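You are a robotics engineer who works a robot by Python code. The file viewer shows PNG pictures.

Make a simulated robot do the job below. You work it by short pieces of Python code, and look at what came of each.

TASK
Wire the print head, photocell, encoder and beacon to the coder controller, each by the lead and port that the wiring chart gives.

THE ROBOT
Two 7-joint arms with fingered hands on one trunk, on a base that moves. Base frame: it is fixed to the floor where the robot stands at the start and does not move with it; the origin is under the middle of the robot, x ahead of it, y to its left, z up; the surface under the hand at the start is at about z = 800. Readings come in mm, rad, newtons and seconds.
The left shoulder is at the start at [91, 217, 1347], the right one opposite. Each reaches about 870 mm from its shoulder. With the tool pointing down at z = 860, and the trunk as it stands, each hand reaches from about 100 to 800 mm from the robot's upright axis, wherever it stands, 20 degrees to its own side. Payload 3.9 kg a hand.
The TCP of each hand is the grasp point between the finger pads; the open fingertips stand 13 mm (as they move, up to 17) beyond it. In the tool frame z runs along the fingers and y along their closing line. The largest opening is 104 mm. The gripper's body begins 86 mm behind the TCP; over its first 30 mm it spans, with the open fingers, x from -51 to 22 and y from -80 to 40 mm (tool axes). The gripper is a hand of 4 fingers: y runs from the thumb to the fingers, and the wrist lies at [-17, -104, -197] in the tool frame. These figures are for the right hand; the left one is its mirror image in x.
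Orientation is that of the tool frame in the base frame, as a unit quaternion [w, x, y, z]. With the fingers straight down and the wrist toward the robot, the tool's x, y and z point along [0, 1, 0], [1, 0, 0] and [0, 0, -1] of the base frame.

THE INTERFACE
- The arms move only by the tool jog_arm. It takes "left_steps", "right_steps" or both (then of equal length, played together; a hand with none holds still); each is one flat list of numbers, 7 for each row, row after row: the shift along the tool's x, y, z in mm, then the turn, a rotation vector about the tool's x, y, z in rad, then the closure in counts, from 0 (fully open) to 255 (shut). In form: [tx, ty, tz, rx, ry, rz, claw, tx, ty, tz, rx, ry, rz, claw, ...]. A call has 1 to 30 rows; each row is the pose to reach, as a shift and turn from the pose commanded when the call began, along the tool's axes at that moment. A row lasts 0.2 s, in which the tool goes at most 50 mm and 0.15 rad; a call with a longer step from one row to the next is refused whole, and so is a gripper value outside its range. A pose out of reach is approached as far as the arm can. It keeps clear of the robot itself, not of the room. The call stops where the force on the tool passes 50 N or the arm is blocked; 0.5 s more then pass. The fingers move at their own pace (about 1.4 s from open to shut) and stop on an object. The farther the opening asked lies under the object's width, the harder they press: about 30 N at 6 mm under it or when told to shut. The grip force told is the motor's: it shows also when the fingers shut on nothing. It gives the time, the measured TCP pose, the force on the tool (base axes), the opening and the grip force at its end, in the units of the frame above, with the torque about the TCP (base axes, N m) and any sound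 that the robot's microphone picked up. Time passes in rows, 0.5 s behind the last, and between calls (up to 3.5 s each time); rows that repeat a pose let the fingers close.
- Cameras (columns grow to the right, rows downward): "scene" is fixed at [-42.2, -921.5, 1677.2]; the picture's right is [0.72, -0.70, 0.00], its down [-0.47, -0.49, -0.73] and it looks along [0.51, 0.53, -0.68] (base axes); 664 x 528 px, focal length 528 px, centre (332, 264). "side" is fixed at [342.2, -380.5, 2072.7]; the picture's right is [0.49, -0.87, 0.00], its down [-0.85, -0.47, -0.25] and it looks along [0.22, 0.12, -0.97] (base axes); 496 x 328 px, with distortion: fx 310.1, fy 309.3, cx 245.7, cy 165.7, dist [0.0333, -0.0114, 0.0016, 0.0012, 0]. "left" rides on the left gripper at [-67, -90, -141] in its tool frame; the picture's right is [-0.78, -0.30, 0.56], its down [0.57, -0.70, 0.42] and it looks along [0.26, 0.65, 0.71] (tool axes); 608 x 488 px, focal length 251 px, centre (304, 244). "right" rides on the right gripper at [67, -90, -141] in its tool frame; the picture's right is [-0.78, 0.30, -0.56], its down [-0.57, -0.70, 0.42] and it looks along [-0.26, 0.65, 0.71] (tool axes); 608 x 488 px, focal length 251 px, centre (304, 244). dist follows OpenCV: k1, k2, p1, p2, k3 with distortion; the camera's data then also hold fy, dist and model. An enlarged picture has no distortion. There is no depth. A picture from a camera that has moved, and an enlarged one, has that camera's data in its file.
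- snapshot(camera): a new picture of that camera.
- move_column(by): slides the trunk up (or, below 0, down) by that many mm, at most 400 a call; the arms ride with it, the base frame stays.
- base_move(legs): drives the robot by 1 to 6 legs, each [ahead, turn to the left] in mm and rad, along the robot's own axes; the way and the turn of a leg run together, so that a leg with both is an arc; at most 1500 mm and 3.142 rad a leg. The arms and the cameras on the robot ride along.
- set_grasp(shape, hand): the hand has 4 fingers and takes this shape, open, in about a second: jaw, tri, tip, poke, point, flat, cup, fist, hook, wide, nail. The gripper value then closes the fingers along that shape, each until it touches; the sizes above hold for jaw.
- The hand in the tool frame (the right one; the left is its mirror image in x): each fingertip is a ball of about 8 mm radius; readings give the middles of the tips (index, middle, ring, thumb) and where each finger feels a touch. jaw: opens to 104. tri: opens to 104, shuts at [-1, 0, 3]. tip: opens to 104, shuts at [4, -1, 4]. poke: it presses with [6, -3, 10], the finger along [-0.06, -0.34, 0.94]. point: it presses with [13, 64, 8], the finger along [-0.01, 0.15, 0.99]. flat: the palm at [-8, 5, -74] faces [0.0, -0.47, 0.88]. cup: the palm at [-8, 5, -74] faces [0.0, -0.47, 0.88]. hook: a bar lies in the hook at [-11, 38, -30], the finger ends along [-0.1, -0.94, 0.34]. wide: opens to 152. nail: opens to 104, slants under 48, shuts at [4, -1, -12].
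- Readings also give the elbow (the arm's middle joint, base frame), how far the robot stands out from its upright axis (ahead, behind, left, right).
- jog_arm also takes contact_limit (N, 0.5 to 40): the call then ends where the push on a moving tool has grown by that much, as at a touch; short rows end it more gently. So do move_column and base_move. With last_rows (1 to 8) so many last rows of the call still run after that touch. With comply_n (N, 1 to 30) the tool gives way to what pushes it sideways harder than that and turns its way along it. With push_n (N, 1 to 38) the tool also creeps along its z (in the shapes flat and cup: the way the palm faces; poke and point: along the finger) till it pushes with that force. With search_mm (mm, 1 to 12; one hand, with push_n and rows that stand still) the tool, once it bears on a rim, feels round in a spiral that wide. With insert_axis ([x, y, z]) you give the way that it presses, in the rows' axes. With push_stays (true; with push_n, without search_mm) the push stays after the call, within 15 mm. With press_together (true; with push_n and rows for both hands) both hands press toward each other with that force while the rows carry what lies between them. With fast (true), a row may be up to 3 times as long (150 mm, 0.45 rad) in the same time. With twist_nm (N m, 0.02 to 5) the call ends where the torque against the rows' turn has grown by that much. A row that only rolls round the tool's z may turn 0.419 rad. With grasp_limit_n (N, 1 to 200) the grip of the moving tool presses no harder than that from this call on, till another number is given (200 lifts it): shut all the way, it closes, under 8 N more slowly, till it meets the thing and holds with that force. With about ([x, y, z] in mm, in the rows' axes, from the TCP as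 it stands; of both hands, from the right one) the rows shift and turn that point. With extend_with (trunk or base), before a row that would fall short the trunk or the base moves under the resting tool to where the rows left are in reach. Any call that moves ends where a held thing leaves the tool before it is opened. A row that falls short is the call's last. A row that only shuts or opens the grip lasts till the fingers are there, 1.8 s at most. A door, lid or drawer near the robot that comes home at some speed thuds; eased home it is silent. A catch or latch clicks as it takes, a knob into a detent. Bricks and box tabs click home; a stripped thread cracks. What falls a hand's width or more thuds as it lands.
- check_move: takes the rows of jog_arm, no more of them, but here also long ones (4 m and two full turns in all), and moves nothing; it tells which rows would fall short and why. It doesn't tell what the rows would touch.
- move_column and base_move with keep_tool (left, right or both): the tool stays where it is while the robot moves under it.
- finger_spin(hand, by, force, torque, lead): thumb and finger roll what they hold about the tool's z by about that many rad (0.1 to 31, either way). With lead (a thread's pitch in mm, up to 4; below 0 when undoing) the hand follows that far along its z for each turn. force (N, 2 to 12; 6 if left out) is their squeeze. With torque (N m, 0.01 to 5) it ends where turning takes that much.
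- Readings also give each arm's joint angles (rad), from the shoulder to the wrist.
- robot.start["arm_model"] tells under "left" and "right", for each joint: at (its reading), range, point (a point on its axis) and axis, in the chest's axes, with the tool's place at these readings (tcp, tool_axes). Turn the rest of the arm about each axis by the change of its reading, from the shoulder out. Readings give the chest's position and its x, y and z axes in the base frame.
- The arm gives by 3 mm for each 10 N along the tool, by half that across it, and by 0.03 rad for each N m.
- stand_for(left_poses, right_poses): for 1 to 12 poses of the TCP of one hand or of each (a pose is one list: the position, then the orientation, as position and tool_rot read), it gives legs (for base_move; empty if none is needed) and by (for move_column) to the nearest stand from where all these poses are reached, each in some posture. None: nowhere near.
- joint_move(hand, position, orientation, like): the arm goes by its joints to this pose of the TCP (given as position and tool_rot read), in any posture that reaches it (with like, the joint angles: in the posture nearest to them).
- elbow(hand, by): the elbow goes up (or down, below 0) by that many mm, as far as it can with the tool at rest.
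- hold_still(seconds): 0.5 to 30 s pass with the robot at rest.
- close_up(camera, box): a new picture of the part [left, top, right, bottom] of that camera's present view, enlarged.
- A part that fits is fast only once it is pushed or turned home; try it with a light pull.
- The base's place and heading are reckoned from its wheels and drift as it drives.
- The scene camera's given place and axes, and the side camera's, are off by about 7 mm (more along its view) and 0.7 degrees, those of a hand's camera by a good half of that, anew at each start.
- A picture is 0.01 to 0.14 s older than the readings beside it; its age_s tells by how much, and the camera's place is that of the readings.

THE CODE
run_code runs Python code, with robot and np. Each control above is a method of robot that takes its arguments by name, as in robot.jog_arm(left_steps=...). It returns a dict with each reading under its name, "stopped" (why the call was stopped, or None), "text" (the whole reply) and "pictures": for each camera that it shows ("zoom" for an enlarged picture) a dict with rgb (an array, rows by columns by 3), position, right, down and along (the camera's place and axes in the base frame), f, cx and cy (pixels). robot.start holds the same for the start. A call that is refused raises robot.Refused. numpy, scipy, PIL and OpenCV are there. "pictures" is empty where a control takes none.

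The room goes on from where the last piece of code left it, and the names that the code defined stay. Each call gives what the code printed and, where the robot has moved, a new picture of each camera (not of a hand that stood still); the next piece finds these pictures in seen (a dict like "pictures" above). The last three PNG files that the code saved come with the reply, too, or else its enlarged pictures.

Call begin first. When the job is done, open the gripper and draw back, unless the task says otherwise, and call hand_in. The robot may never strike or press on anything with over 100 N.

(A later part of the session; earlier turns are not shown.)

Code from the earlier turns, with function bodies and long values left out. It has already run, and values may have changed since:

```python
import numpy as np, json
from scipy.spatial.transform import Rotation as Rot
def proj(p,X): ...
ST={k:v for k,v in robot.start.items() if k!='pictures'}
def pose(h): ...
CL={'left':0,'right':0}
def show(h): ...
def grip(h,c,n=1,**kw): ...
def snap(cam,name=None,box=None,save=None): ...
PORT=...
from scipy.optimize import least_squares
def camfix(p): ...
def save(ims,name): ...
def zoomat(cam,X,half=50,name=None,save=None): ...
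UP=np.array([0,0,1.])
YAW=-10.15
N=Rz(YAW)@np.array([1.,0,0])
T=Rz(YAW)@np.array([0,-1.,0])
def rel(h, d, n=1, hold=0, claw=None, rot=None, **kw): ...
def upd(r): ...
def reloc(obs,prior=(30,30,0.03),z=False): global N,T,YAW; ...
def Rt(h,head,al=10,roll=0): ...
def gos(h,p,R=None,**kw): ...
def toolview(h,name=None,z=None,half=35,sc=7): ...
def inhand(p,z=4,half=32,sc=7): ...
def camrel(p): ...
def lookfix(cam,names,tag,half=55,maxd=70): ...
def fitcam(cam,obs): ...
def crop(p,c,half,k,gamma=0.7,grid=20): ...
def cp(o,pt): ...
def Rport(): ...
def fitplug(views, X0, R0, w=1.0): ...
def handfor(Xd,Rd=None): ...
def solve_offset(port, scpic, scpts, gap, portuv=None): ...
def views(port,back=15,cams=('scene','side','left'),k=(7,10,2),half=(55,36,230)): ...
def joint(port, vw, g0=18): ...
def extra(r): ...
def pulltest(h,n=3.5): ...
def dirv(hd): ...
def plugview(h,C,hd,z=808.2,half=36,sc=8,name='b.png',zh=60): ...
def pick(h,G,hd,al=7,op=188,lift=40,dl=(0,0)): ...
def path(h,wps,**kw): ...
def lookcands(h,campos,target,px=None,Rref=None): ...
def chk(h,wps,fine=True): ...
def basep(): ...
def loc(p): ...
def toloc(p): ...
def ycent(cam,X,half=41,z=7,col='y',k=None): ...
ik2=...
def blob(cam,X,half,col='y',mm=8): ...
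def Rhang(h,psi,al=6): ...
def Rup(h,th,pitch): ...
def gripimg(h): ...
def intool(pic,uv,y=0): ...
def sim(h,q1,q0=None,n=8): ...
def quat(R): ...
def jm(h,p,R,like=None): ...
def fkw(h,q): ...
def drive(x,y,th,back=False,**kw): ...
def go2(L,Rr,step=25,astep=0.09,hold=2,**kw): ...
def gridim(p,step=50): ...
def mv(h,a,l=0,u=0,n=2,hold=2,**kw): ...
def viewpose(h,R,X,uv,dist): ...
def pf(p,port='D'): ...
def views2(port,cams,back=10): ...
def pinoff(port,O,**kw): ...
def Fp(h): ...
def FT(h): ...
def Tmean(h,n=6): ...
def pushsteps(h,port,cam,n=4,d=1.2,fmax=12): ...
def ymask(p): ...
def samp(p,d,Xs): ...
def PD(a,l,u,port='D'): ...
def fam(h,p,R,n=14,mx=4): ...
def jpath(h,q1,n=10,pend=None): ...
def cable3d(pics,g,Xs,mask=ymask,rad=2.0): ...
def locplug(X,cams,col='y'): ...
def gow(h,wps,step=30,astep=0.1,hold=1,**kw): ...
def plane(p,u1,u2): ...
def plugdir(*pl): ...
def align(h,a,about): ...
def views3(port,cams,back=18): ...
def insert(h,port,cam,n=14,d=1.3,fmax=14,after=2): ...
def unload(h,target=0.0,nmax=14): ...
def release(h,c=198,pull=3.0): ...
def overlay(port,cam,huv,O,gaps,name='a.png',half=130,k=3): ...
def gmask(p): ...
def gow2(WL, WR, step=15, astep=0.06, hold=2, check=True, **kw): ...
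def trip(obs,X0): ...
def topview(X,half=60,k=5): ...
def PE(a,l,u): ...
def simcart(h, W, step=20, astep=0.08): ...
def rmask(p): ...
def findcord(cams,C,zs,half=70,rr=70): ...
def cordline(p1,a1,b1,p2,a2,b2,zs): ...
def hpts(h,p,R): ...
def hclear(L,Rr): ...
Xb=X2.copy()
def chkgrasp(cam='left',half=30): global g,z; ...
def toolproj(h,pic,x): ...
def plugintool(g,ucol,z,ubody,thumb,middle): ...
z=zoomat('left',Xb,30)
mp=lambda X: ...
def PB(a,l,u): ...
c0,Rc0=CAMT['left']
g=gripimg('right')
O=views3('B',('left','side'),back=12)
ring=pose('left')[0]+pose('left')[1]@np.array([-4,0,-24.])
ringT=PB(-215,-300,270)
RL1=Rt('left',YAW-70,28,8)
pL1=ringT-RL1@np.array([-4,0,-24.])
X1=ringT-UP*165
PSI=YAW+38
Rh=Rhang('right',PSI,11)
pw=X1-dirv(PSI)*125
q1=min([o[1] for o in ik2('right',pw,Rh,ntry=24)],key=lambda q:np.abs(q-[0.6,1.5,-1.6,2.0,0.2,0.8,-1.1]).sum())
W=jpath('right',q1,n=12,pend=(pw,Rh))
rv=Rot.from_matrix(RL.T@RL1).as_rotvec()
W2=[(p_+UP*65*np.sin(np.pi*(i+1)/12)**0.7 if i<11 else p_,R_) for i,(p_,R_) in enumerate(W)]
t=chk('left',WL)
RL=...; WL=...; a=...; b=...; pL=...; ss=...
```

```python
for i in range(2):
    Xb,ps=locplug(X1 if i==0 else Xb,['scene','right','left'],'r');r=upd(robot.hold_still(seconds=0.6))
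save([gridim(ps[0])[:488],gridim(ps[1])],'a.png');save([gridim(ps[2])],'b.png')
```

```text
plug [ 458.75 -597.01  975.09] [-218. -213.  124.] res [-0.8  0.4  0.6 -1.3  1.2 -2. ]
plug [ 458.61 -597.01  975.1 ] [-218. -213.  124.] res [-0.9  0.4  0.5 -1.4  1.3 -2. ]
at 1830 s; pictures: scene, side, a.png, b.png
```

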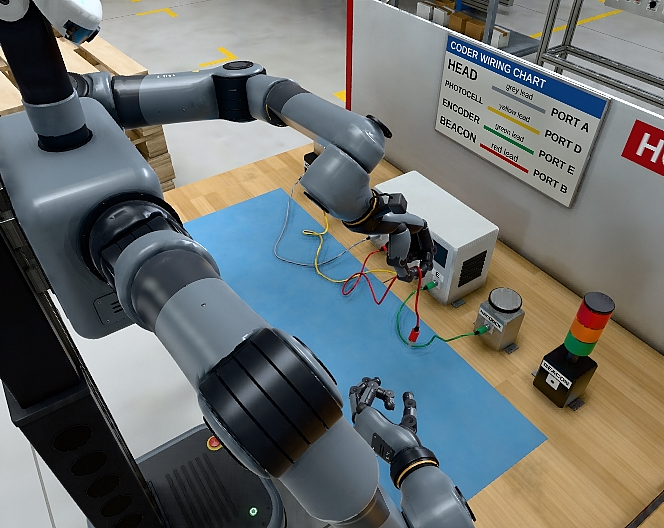

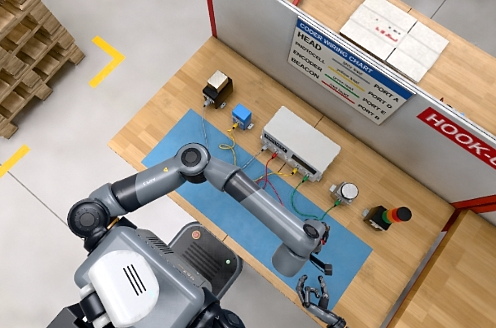

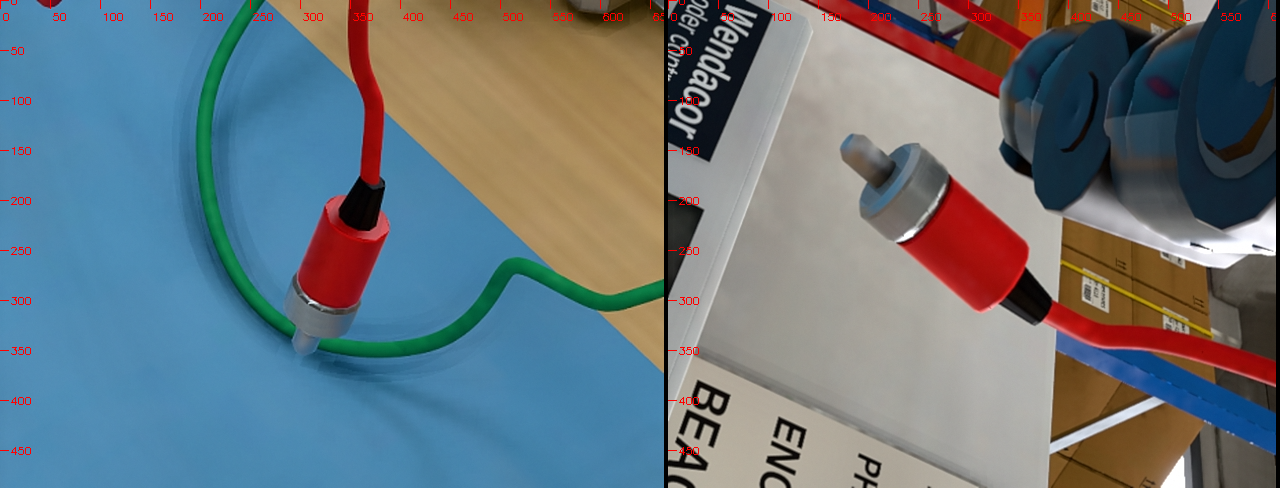

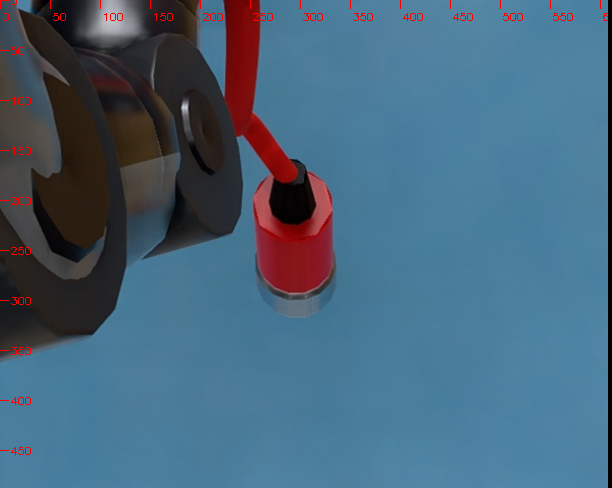

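```python
pl=[plane(ps[0],(303,353),(372,182)),plane(ps[1],(181,142),(378,315)),plane(ps[2],(296,275),(293,170))]
u_,s_,vt=np.linalg.svd(np.array(pl));ax=vt[-1]*np.sign(-vt[-1][2]);print(ax,Rport().T@ax,np.degrees(np.arccos(-ax[2])),s_)
def Rax(ax,psi,al=11):
    U=-dirv(psi);U=U-ax*(U@ax);U/=np.linalg.norm(U);c_,s_=np.cos(np.radians(al)),np.sin(np.radians(al))
    x=c_*ax+s_*U;z=s_*ax-c_*U;return np.array([x,np.cross(z,x),z]).T
for psi in (YAW+20,YAW+38,YAW+55):
    R_=Rax(ax,psi,11);pg=Xb+ax*3.5-R_@np.array([2.5,0,3.0])
    print(round(psi),R_[:,2].round(2),[pf(c_,'B').tolist() for c_,r_ in hpts('right',pg,R_)[8:]],round(hclear(pose('left'),(pg,R_))[0]),chk('right',[(pg-R_[:,2]*80,R_),(pg,R_)])[:90])
```

```text
[-0.27  0.06 -0.96] [-0.27  0.01 -0.96] 15.892336819527808 [1.59 0.68 0.01]
9 [ 0.88  0.19 -0.43] [[-336.0, -455.0, 116.0], [-331.0, -452.0, 149.0], [-341.0, -483.0, 214.0]] 56 every row is in reach
27 [ 0.79  0.48 -0.39] [[-289.0, -483.0, 102.0], [-285.0, -482.0, 136.0], [-284.0, -520.0, 198.0]] 59 every row is in reach
44 [ 0.62  0.71 -0.33] [[-240.0, -494.0, 88.0], [-236.0, -494.0, 122.0], [-224.0, -535.0, 180.0]] 64 every row is in reach
at 1830 s; pictures: scene, side
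```

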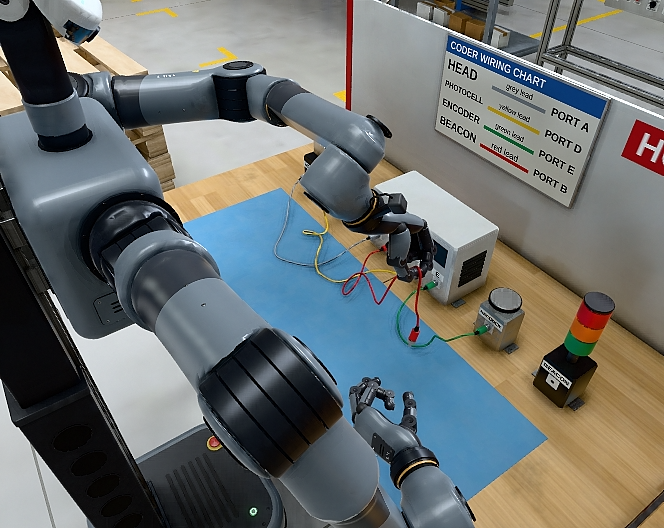

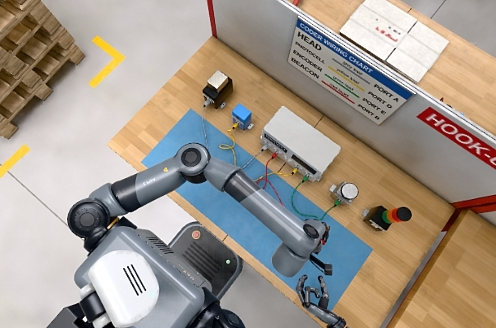

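```python
PSI=YAW+45;Rh=Rax(ax,PSI,12);pg=Xb-Rh@np.array([-3.5,0,2.0])
r=gow('right',[(pg-Rh[:,2]*80,Rh),(pg-Rh[:,2]*20,Rh)],step=15,astep=0.07,hold=3)
chkgrasp('left',45)
```

```text
right p [ 444.4 -611.6  980.2] x [-0.43 -0.06 -0.9 ] z [ 0.72  0.58 -0.38] F [0.1, 0.1, -0.3] T [0.01, 0.0, -0.03] gap 37.0 gf 0.0 stop None
   q [0.424, 1.745, -1.297, 1.651, 0.086, 1.421, -0.468] ['time_s: 1832.9', 'stops so far: 1']
[9.0, 25.7, 3.6] [289. 460.]
[-10.6, 26.1, 3.2] [265. 386.]
[-29.4, -6.5, -53.7] [749. 386.]
[0.6, -26.5, 3.1] [509. 195.]
(0, 0, 3) [399. 306.]
at 1833 s; pictures: scene, right, side, a.png
```

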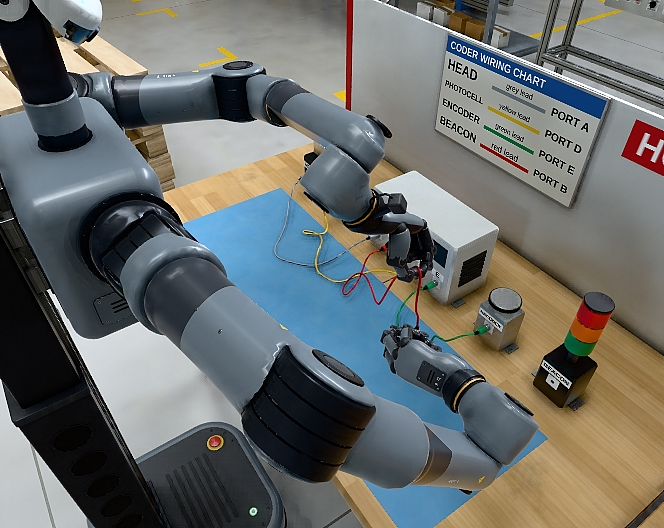

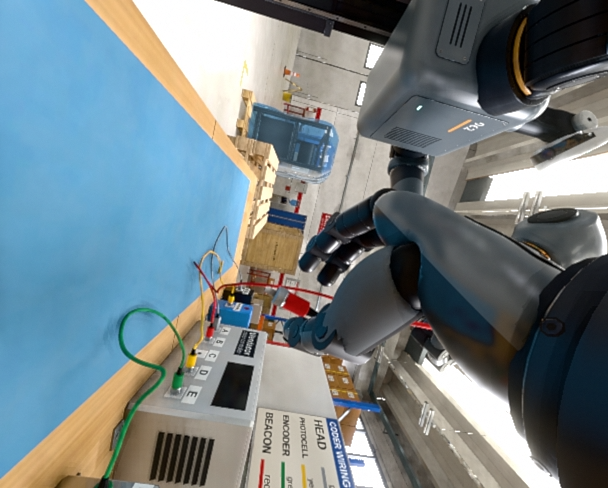

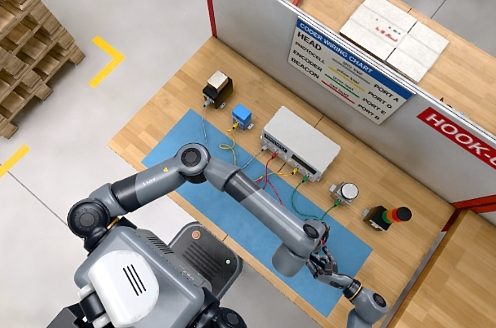

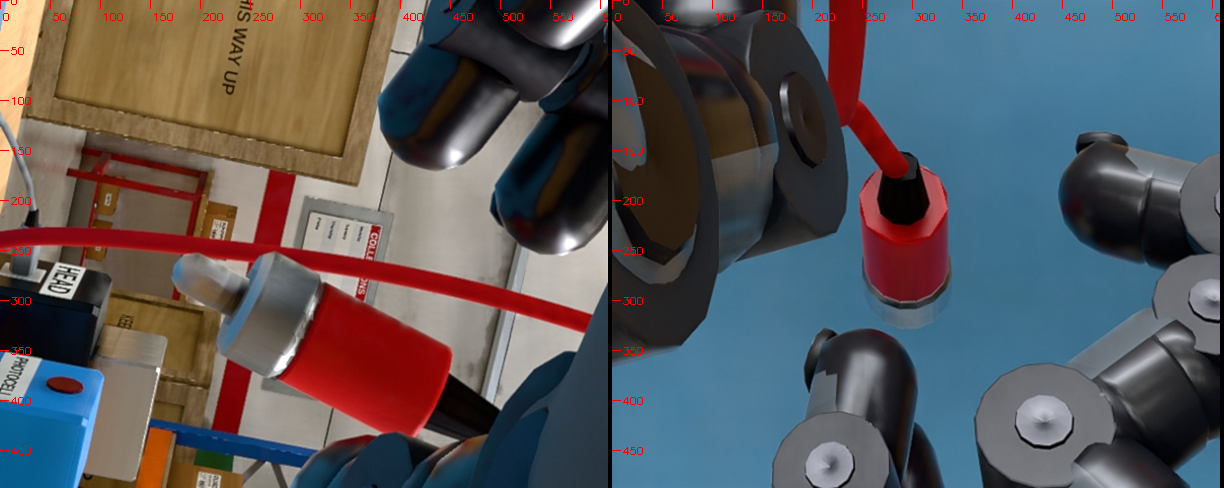

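```python
def plugintool(g,ucol,z,ubody,thumb,middle,ax,roff=None):
    p,R=pose('right');ft=ST['right_fingertips'];q=camfix(z)
    off=np.mean([np.array(u)-proj(q,p+R@np.array(t)) for u,t in((thumb,ft[3]),(middle,ft[1])) if u is not None],axis=0)
    if roff is None: roff=np.array([24.,20])
    dn=R.T@ax;sc=np.linalg.norm(q['position']-p)/q['f']
    def res(x): return np.r_[(toolproj('right',g,x+dn*13.25)+roff-ucol)*180/g['f'],(proj(q,p+R@x)+off-ubody)*sc]
    s=least_squares(res,[0,0,10.]);print('off',off.round(),'body centre',s.x.round(1),'collar front',(s.x+dn*13.25).round(1),'res',s.fun.round(1));return s.x
x=plugintool(g,(244,300),z,(294,246),(498,195),(253,380),ax)
p,R=pose('right')
d=x-np.array([2.0,0,2.6]);print(d)
r=rel('right',R@d,n=5,hold=3)
chkgrasp('left',45)
```

```text
off [-12.  -3.] body centre [ 1.2  1.4 22.1] collar front [14.1  1.4 24.9] res [ 0.   0.1 -0.   0.1]
[-0.82  1.38 19.48]
right p [ 456.7 -598.9  974.5] x [-0.43 -0.06 -0.9 ] z [ 0.72  0.58 -0.38] F [-0.8, 0.5, 0.7] T [0.01, 0.01, -0.01] gap 37.0 gf 0.1 stop None
    right_mean force: [0.06, -0.01, 0.06]
[9.0, 25.7, 3.6] [194. 392.]
[-10.6, 26.1, 3.2] [167. 319.]
[-29.4, -6.5, -53.7] [611. 308.]
[0.6, -26.5, 3.1] [413. 143.]
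(0, 0, 3) [302. 247.]
at 1835 s; pictures: scene, right, side, a.png
```

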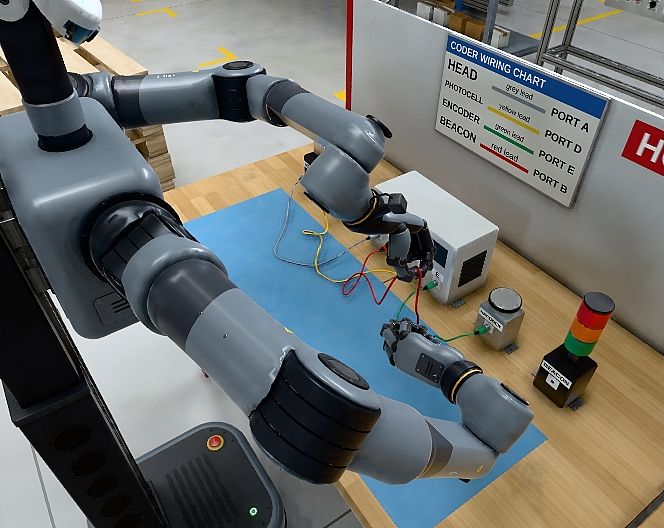

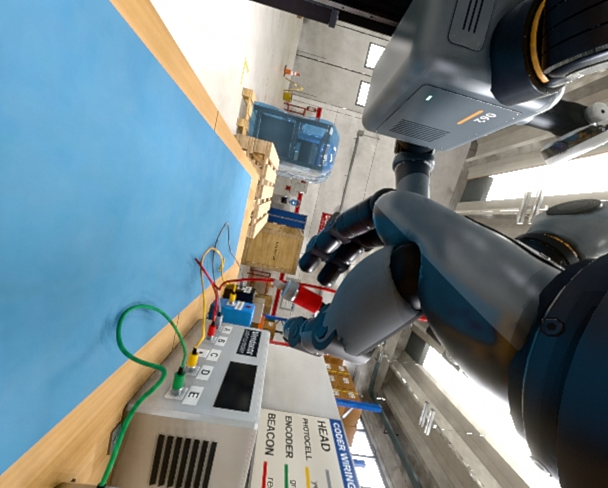

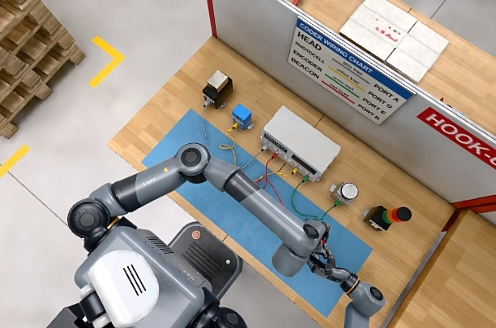

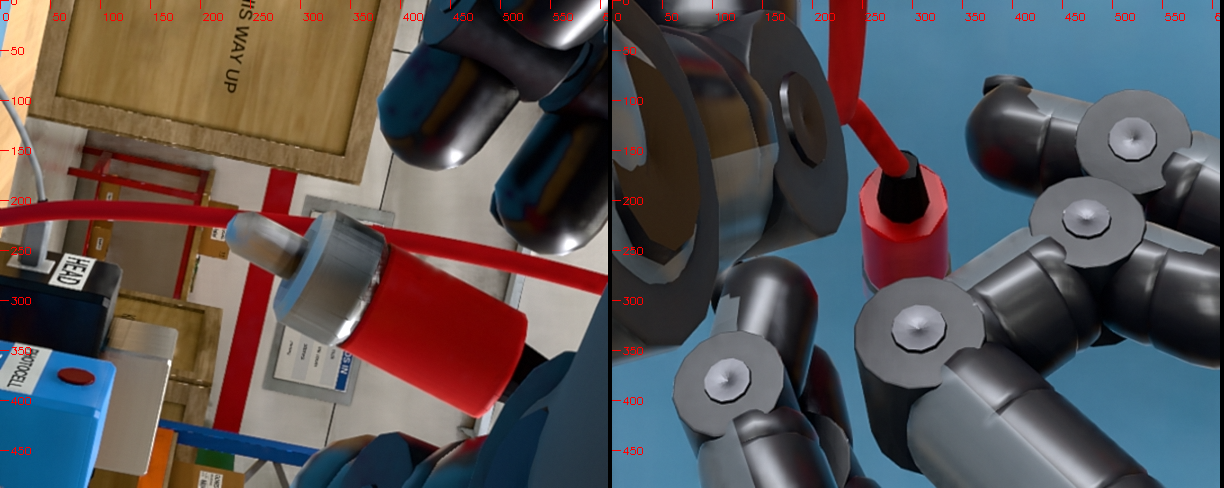

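```python
x=plugintool(g,(298,258),z,(294,246),(402,135),(156,309),ax)
p,R=pose('right');q=camfix(z)
print([np.round(toolproj('right',g,t)) for t in ST['right_fingertips']])
```

```text
off [-11.  -9.] body centre [ 3.2 -0.5  3.7] collar front [16.2 -0.5  6.5] res [ 0.   0.1 -0.   0.1]
[array([405.,  96.]), array([526., 176.]), array([967., 352.]), array([320., 505.])]
at 1835 s; pictures: none, as the robot has not moved
```

```python
r=rel('right',R@np.array([1.0,-0.5,1.5]),n=2,hold=3)
g0=gripimg('right')
r=grip('right',255,n=4,grasp_limit_n=15)
show('right');print(ST['right_touch'],ST['right_fingertips'])
g=gripimg('right');z=zoomat('left',Xb,45)
save([gridim(g0),gridim(g)],'a.png');save([z['rgb']],'b.png')
```

```text
right p [ 455.7 -596.9  973.8] x [-0.43 -0.06 -0.9 ] z [ 0.72  0.58 -0.38] F [-0.3, -0.1, 0.2] T [0.0, 0.01, 0.02] gap 37.0 gf 0.1 stop None
    right_mean force: [-0.11, 0.14, 0.38]
right p [ 455.7 -596.9  973.7] x [-0.43 -0.06 -0.9 ] z [ 0.72  0.58 -0.38] F [0.2, 0.0, -0.3] T [0.0, -0.01, -0.01] gap 9.8 gf 14.5 stop None
[[7.8, 7.9, 4.2], [-11.3, 6.3, 1.1], None, [0.3, -6.8, 1.9]] [[8.3, 12.4, 3.2], [-10.9, 12.0, 3.3], [-30.4, -6.3, -62.2], [0.0, -12.9, 2.2]]
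at 1838 s; pictures: scene, right, side, a.png, b.png
```

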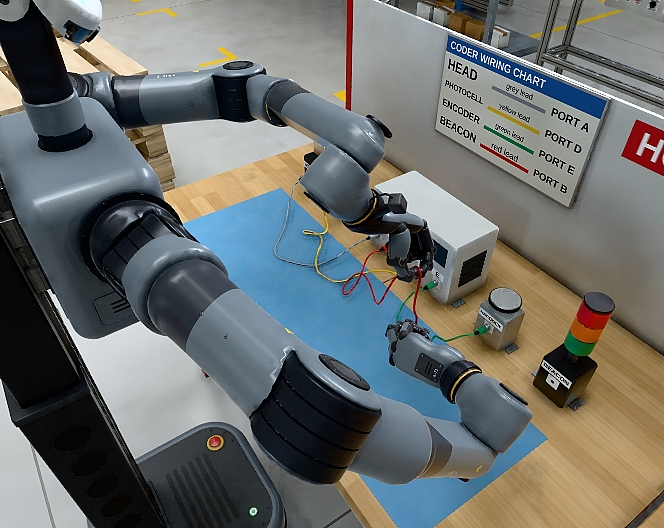

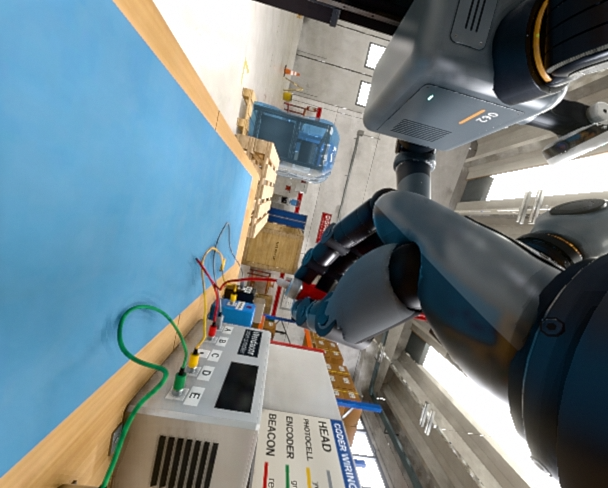

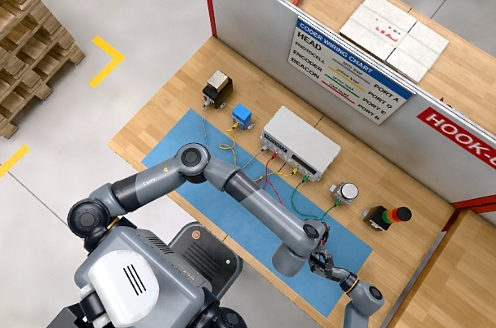

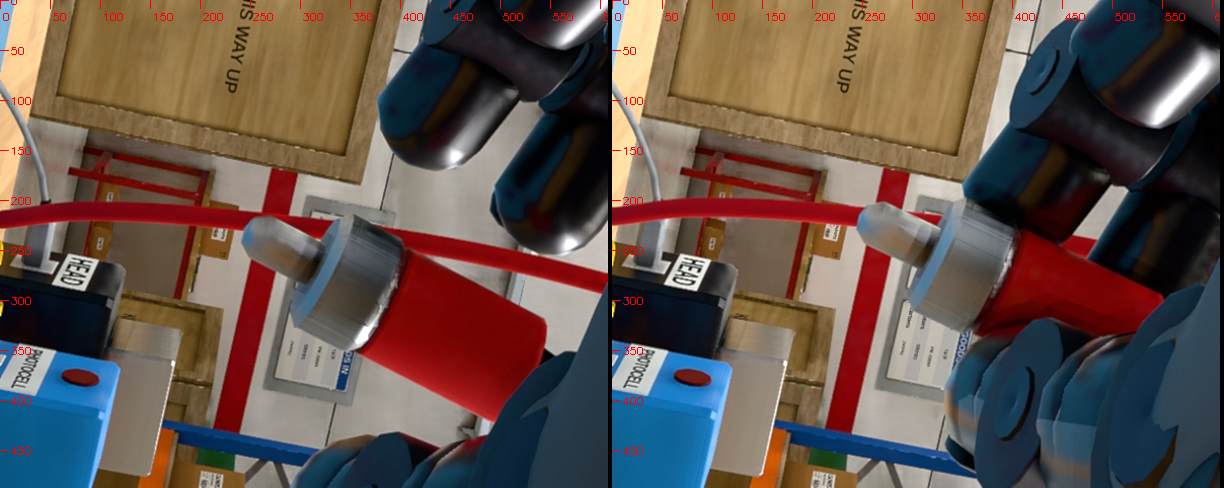

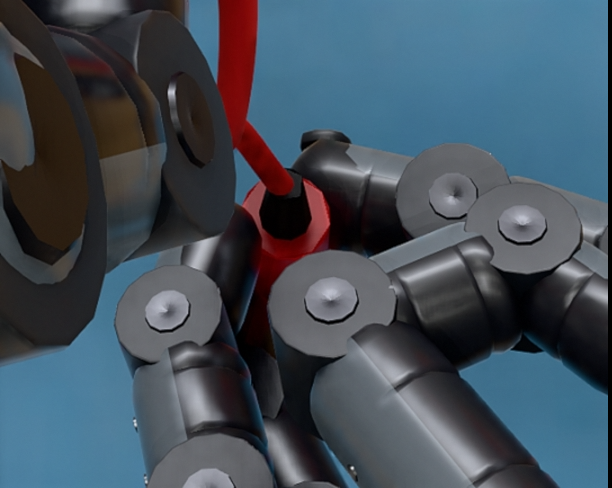

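```python
RL2=Rt('left',YAW-75,14,0);pL2=PB(-215,-220,195)-RL2@np.array([-4,0,-24.])
print(hclear((pL2,RL2),pose('right')))
r=gos('left',pL2,RL2,step=10,astep=0.05,hold=1,contact_limit=3)
r=grip('left',40,n=4)
r=upd(robot.hold_still(seconds=2))
show('left');show('right');print(ST['right_touch'])
a=zoomat('scene',PB(-215,-220,120),90);save([a['rgb']],'a.png')
```

```text
(np.float64(85.86780414015664), 2, 3)
left p [ 480.5 -505.5 1021.6] x [-0.07  0.97 -0.25] z [ 0.02 -0.25 -0.97] F [0.6, -0.5, 0.6] T [-0.04, -0.01, 0.0] gap 0.0 gf 3.9 stop None
left p [ 480.3 -505.3 1021.4] x [-0.07  0.97 -0.25] z [ 0.02 -0.25 -0.97] F [-0.1, 0.2, 0.2] T [0.03, 0.01, -0.02] gap 88.6 gf 0.1 stop None
right p [ 455.7 -596.9  973.7] x [-0.43 -0.06 -0.9 ] z [ 0.72  0.58 -0.38] F [0.3, -0.9, 0.4] T [-0.01, 0.02, 0.02] gap 8.2 gf 14.8 stop None
[[7.1, 7.1, 3.6], [-11.5, 6.1, 2.2], None, [0.1, -6.9, 2.3]]
at 1847 s; pictures: scene, left, side, a.png
```

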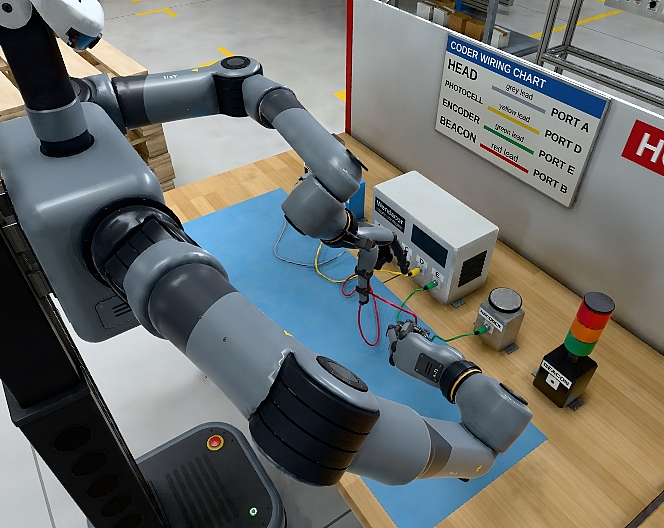

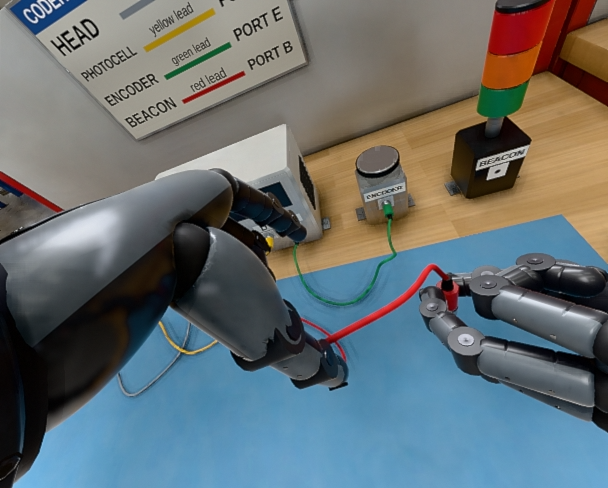

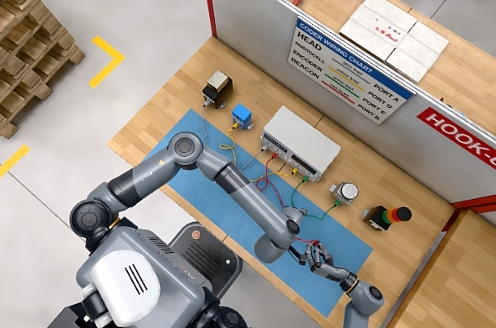

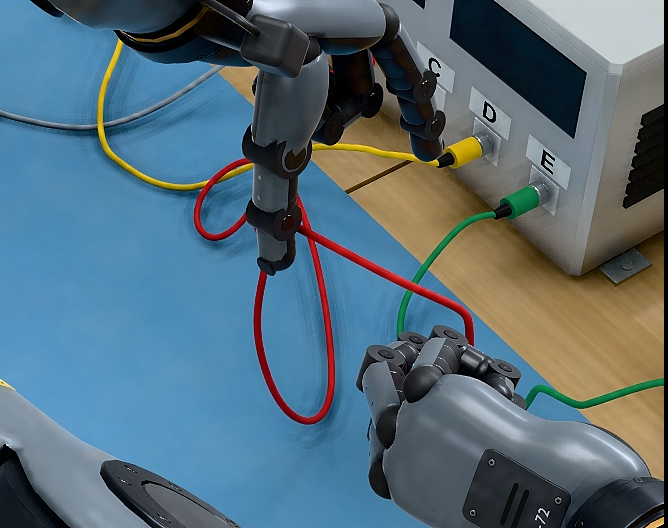

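```python
r=upd(robot.set_grasp(shape='tri',hand='left'));CL['left']=0
r=upd(robot.hold_still(seconds=2));show('left');print(ST['right_touch'])
a=zoomat('scene',PB(-215,-220,120),90);save([a['rgb']],'a.png');l=snap('left');save([l['rgb']],'b.png')
```

```text
left p [ 480.2 -505.3 1021.4] x [-0.07  0.97 -0.25] z [ 0.02 -0.25 -0.97] F [-0.5, -0.1, -0.3] T [-0.02, 0.01, 0.02] gap 96.0 gf 0.1 stop None
[[7.7, 6.6, 3.7], [-10.4, 5.3, 1.8], None, [-0.1, -7.2, 3.1]]
at 1851 s; pictures: scene, left, side, a.png, b.png
```

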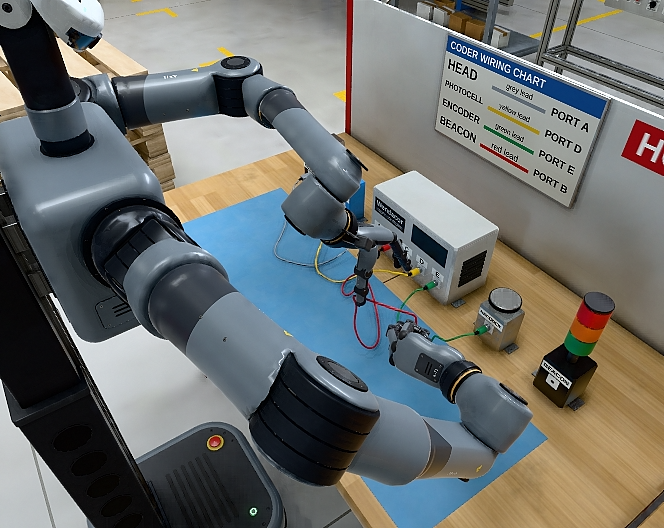

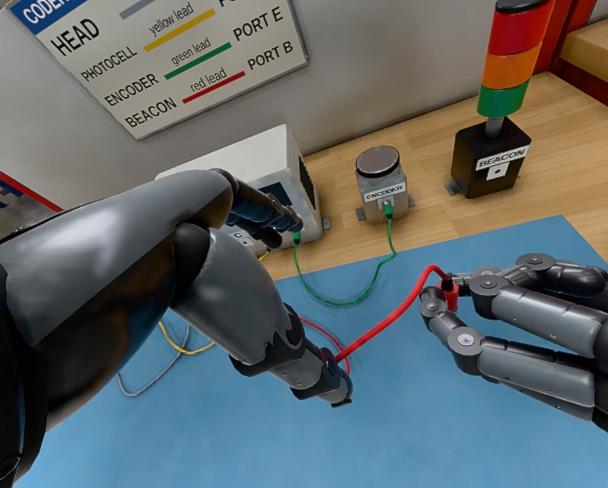

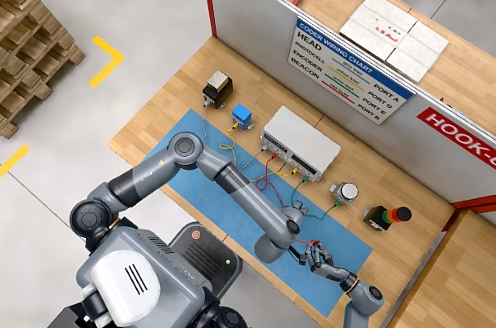

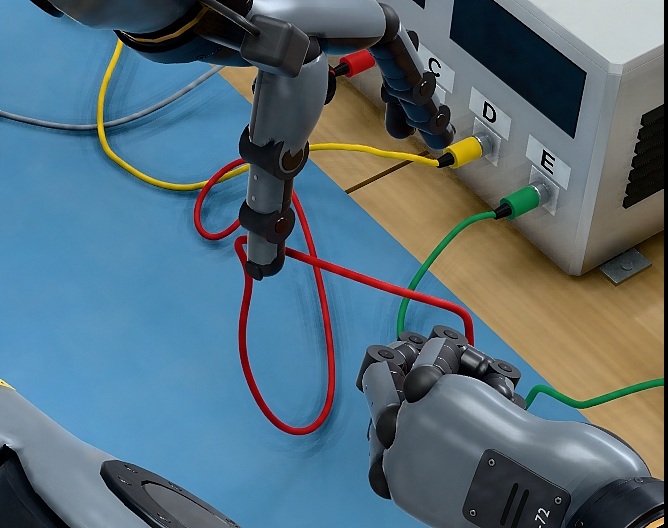

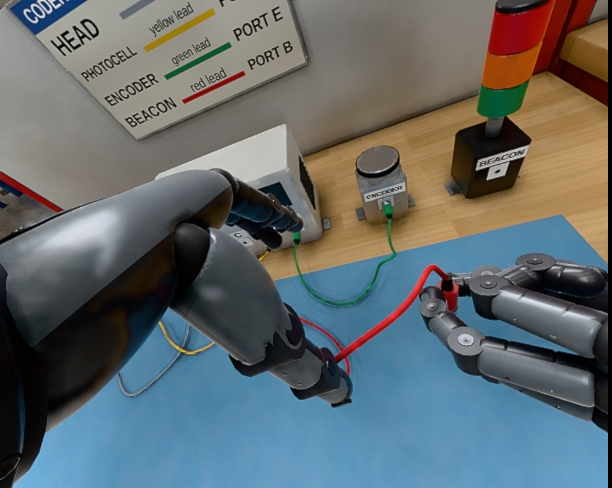

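```python
pL,RL=pose('left');tt=np.array(ST['left_fingertips'][3]);Xt=pL+RL@tt
RL3=Rt('left',YAW-75,14,42);pL3=Xt-RL3@tt
print(tt,hclear((pL3,RL3),pose('right')),chk('left',[(pL3,RL3)]))
rv=Rot.from_matrix(RL.T@RL3).as_rotvec()
Wl=[(Xt-(RL@Rot.from_rotvec(rv*s).as_matrix())@tt,RL@Rot.from_rotvec(rv*s).as_matrix()) for s in np.linspace(0,1,9)[1:]]
r=gow('left',Wl,step=15,astep=0.1,hold=2,contact_limit=3)
r=upd(robot.hold_still(seconds=1.5))
a=zoomat('scene',PB(-215,-220,120),90);save([a['rgb']],'a.png');print(ST['right_touch'])
```

```text
[  0.  -59.8   1.1] (np.float64(68.0579068817586), 0, 0) every row is in reach
left p [ 465.9 -507.7  980. ] x [-0.23  0.96 -0.18] z [-0.63 -0.29 -0.72] F [0.1, 0.3, 0.5] T [0.01, -0.01, 0.0] gap 96.0 gf 0.1 stop None
   q [1.332, 0.18, -1.133, 1.218, -1.785, 1.438, -1.497] ['time_s: 1855.3', 'stops so far: 1']
[[7.5, 6.9, 4.5], [-11.7, 6.8, 1.2], None, [-0.2, -6.7, 2.5]]
at 1857 s; pictures: scene, left, side, a.png
```

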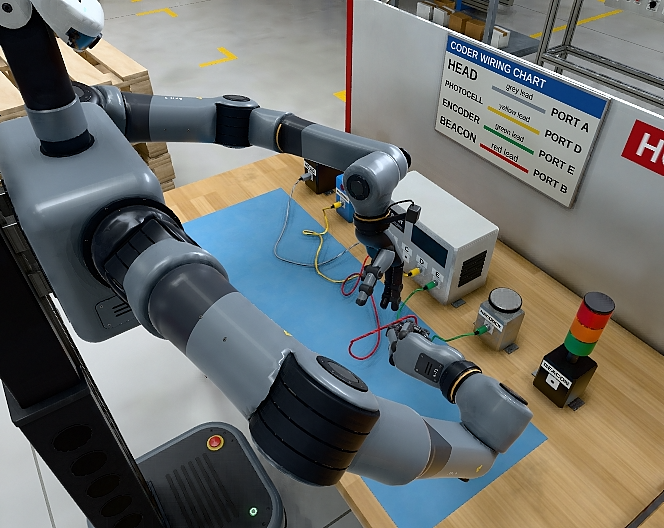

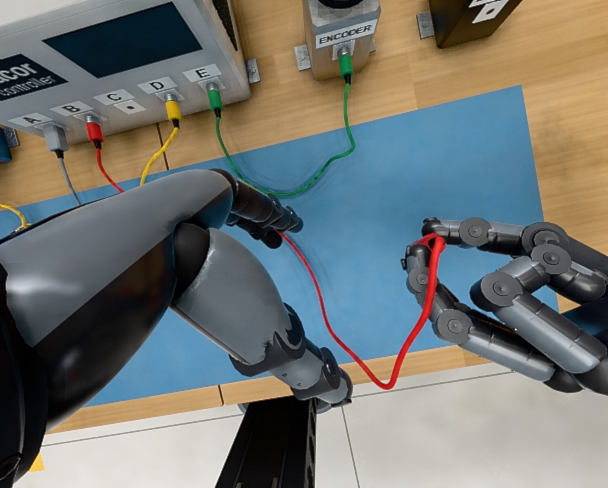

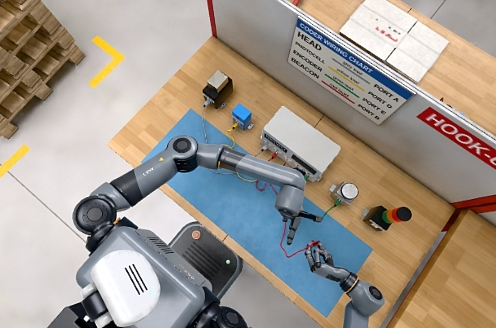

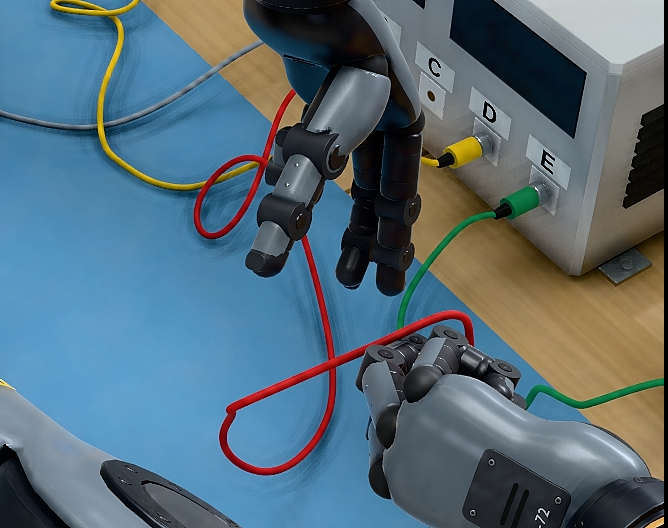

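```python
r=gos('left',pose('left')[0]+UP*70-T*40,Rt('left',YAW-70,25,15),step=20,astep=0.08,hold=2,contact_limit=3)
def PK(a,l,u): return PD(a,l,u,'bea')
a=zoomat('scene',PK(20,0,90),80);b=zoomat('left',PK(20,0,90),90);c=zoomat('side',PK(20,0,90),41)
save([gridim(a)[:488],gridim(b)],'a.png');save([gridim(c)],'b.png')
```

```text
left p [ 471.9 -466.4 1051.1] x [-0.25  0.88 -0.41] z [-0.16 -0.45 -0.88] F [0.0, 0.0, 0.7] T [0.02, -0.01, 0.01] gap 96.0 gf 0.0 stop None
at 1864 s; pictures: scene, left, side, a.png, b.png
```

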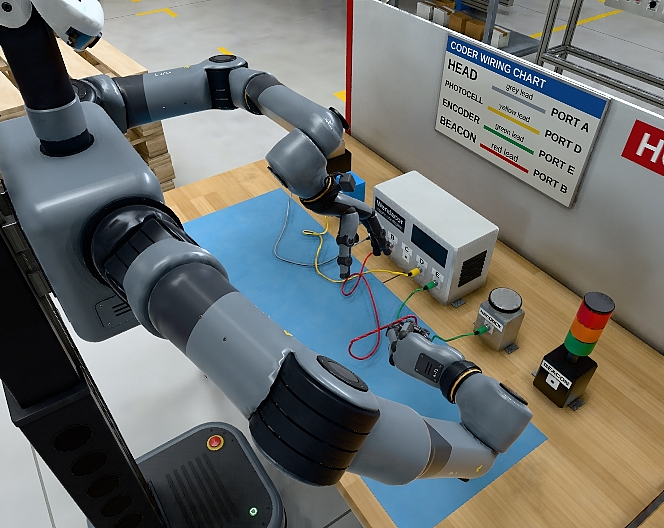

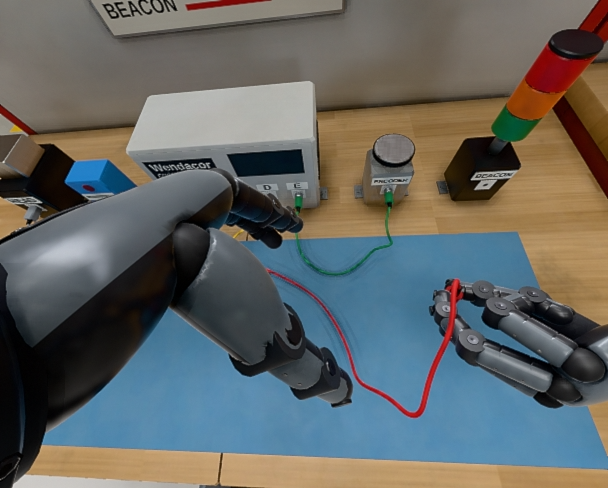

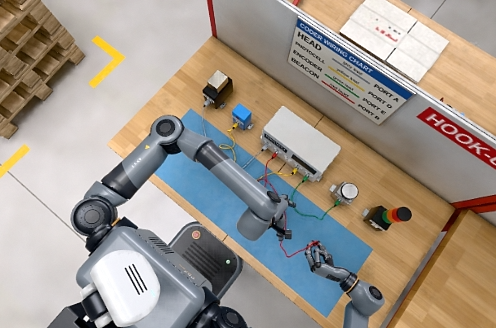

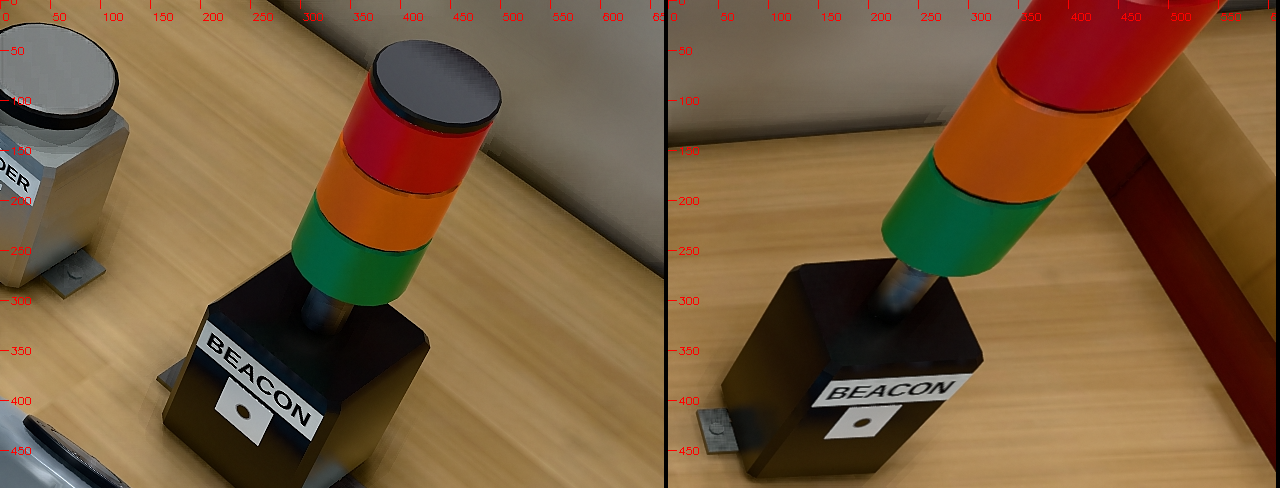

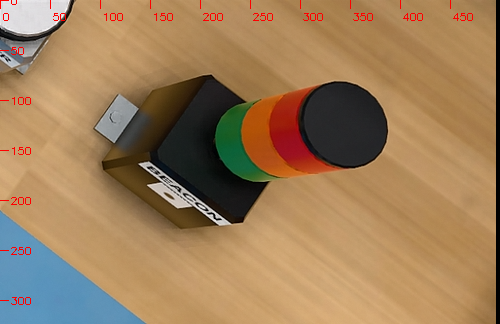

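```python
Xt=trip([(a,np.array([437,82.]),(0,0,0)),(c,np.array([344,124.]),(0,0,0))],PK(30,0,190));tw=Rport().T@(Xt-PORT['bea']);print(tw)
q=camfix(c);rt=43.5/q['f']*((Xt-q['position'])@q['along']);print('radius',rt)
for ro in (0,10,20,45,55,60,65,70):
    R_=Rt('right',YAW,15,ro);p_=PK(10,0,0)-R_@np.array([25,0,8.])
    P=[(Rport().T@(c_-PORT['bea']),r_) for c_,r_ in hpts('right',p_,R_)]
    cam=P[8][0];print(ro,'cam',cam.round(),'to tower wall',round(np.linalg.norm(cam[:2]-tw[:2])-rt),'bracket',round(np.linalg.norm(P[9][0][:2]-tw[:2])-rt),'lowest',round(min(x[2]-r_ for x,r_ in P)),'wrist',P[10][0].round())
    if ro in(10,65): fam('right',p_,R_,mx=2)
print(ST['right_joint angles'])
```

```text
X [ 678.1  -796.19 1042.28] [  35. -366.  192.] res [-0.4  0.1  0.4 -0.1]
[ 35.46   0.08 191.68]
radius 23.86166987951663
0 cam [ 12.  90. 155.] to tower wall 69 bracket 78 lowest -4 wrist [-84. 104. 187.]
10 cam [ 12.  62. 168.] to tower wall 42 bracket 56 lowest -4 wrist [-84.  70. 202.]
    0.0 [ 0.54  1.01 -0.73  1.39  0.61 -1.35  2.15] 0.66 [ 219. -440. 1106.]
    0.0 [ 1.17  1.21 -1.6   1.1  -1.9   1.   -1.09] 0.96 [ 272. -441. 1229.]
20 cam [ 12.  32. 176.] to tower wall 15 bracket 39 lowest -5 wrist [-84.  34. 211.]
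45 cam [ 12. -46. 173.] to tower wall 28 bracket 52 lowest -12 wrist [-84. -59. 206.]
55 cam [ 12. -75. 163.] to tower wall 55 bracket 73 lowest -21 wrist [-84. -94. 193.]
60 cam [ 12. -89. 155.] to tower wall 68 bracket 84 lowest -26 wrist [ -84. -110.  184.]
65 cam [  12. -102.  147.] to tower wall 81 bracket 95 lowest -32 wrist [ -84. -126.  173.]
    1.45 [ 0.88  0.84 -0.52  0.37  1.59 -1.37  1.25] 0.33 [ 300. -389. 1142.]
    2.43 [ 1.04  0.69  2.37  0.36  1.87  1.42 -2.42] 0.2 [ 301. -384. 1136.]
70 cam [  12. -115.  138.] to tower wall 93 bracket 106 lowest -39 wrist [ -84. -140.  162.]
[0.452, 1.719, -1.295, 1.667, 0.08, 1.375, -0.44]
at 1864 s; pictures: none, as the robot has not moved
```

```python
r=upd(robot.move_column(by=-60,keep_tool='both'));print(r['stopped'],ST['chest position']);show('left');show('right')
Rg=Rt('right',YAW,14,55);TIP=np.array([25,-0.5,8.])
pt=PK(-85,0,30)-Rg@TIP
q1=min([o[1] for o in ik2('right',pt,Rg,ntry=24)],key=lambda q:np.abs(q-[0.9,1.5,-1.5,1.2,-0.9,1.0,-1.4]).sum());print(q1,ST['right_joint angles'])
W=jpath('right',q1,n=12,pend=(pt,Rg))
for w in W: print(pf(w[0],'bea'),(Rport().T@w[1][:,0]).round(2),(Rport().T@w[1][:,2]).round(2),[pf(c_,'bea').tolist() for c_,r_ in hpts('right',*w)[8:9]])
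print(chk('right',W+[(PK(12,0,0)-Rg@TIP,Rg)]))
```

```text
None [94.9, -203.9, 1172.4]
left p [ 472.2 -466.9 1051.2] x [-0.25  0.88 -0.41] z [-0.16 -0.45 -0.88] F [-0.3, 0.3, 0.2] T [-0.01, 0.01, 0.04] gap 96.0 gf 0.1 stop None
right p [ 455.3 -597.3  974.2] x [-0.43 -0.07 -0.9 ] z [ 0.72  0.58 -0.38] F [0.0, -0.3, -0.4] T [-0.01, -0.01, 0.01] gap 8.8 gf 15.0 stop None
[ 0.97  1.65 -1.56  1.24 -0.74  0.99 -1.92] [0.457, 1.857, -1.227, 1.77, 0.12, 1.396, -0.37]
[-210.  143.  109.] [-0.26 -0.25 -0.93] [ 0.62  0.7  -0.36] [[-248.0, -33.0, 95.0]]
[-199.  132.   99.] [-0.11 -0.35 -0.93] [ 0.64  0.69 -0.33] [[-228.0, -46.0, 97.0]]
[-189.  121.   88.] [ 0.05 -0.44 -0.9 ] [ 0.64  0.7  -0.31] [[-208.0, -58.0, 101.0]]
[-179.  109.   79.] [ 0.2  -0.52 -0.83] [ 0.64  0.71 -0.29] [[-188.0, -68.0, 107.0]]
[-169.   98.   71.] [ 0.35 -0.57 -0.74] [ 0.62  0.74 -0.28] [[-170.0, -77.0, 116.0]]
[-160.   86.   63.] [ 0.49 -0.61 -0.63] [ 0.59  0.76 -0.28] [[-152.0, -83.0, 126.0]]
[-151.   73.   56.] [ 0.62 -0.61 -0.5 ] [ 0.55  0.79 -0.29] [[-136.0, -87.0, 137.0]]
[-142.   60.   49.] [ 0.73 -0.59 -0.36] [ 0.5   0.81 -0.32] [[-121.0, -89.0, 149.0]]
[-134.   46.   43.] [ 0.82 -0.53 -0.22] [ 0.44  0.82 -0.36] [[-108.0, -88.0, 161.0]]
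[-126.   31.   38.] [ 0.89 -0.45 -0.08] [ 0.38  0.83 -0.41] [[-97.0, -85.0, 173.0]]
[-119.   15.   34.] [ 0.94 -0.33  0.04] [ 0.31  0.82 -0.48] [[-88.0, -81.0, 183.0]]
[-111.   -2.   31.] [ 0.97 -0.2   0.14] [ 0.24  0.79 -0.56] [[-80.0, -75.0, 192.0]]
every row is in reach
at 1870 s; pictures: scene, side
```

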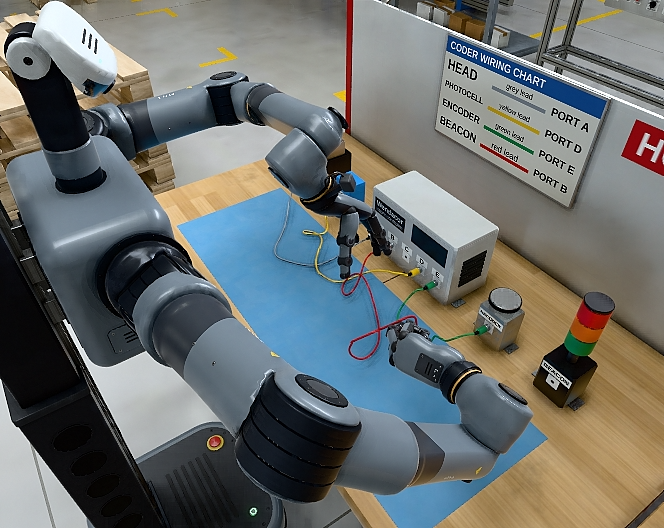

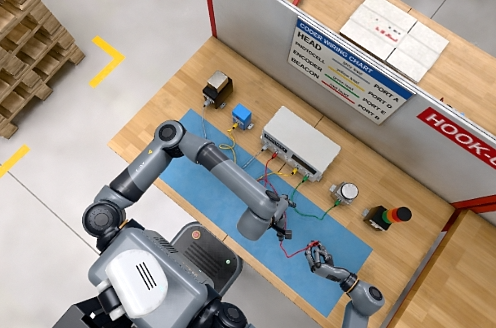

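```python
r=gow('right',W,step=14,astep=0.06,hold=1,contact_limit=4)
print(ST['right_touch'])
X=PK(-20,0,0)
for hd_,al_,ro_,tp in((-72,40,12,(-110,190,120)),(-72,30,10,(-110,170,110)),(-65,35,15,(-100,180,120)),(-80,35,5,(-90,170,125))):
    R_=Rt('left',YAW+hd_,al_,ro_);p_=PK(*tp);cam=p_+R_@c0
    d=(R_@Rc0).T@(X-cam);uv=(304+251*d[0]/d[2],244+251*d[1]/d[2])
    print(hd_,al_,ro_,pf(cam,'bea'),np.round(uv),round(hclear((p_,R_),(PK(-14,0,0),Rg))[0]),chk('left',[(p_,R_)])[:80])
```

```text
right p [ 534.  -769.9  882.2] x [ 0.92 -0.38  0.14] z [ 0.39  0.74 -0.56] F [-0.7, 0.4, -1.1] T [0.02, -0.01, 0.01] gap 8.8 gf 14.5 stop None
   q [0.625, 1.599, -1.082, 1.199, -0.916, 1.079, -1.854] ['time_s: 1882.8', 'stops so far: 1']
[[8.7, 6.1, 3.4], [-11.1, 6.0, 0.4], None, [0.3, -6.5, 1.9]]
-72 40 12 [-176.  210.  286.] [433. 274.] 204 every row is in reach
-72 30 10 [-172.  163.  279.] [445. 253.] 182 every row is in reach
-65 35 15 [-154.  184.  292.] [448. 283.] 191 every row is in reach
-80 35 5 [-170.  182.  286.] [424. 274.] 181 every row is in reach
at 1883 s; pictures: scene, right, side
```

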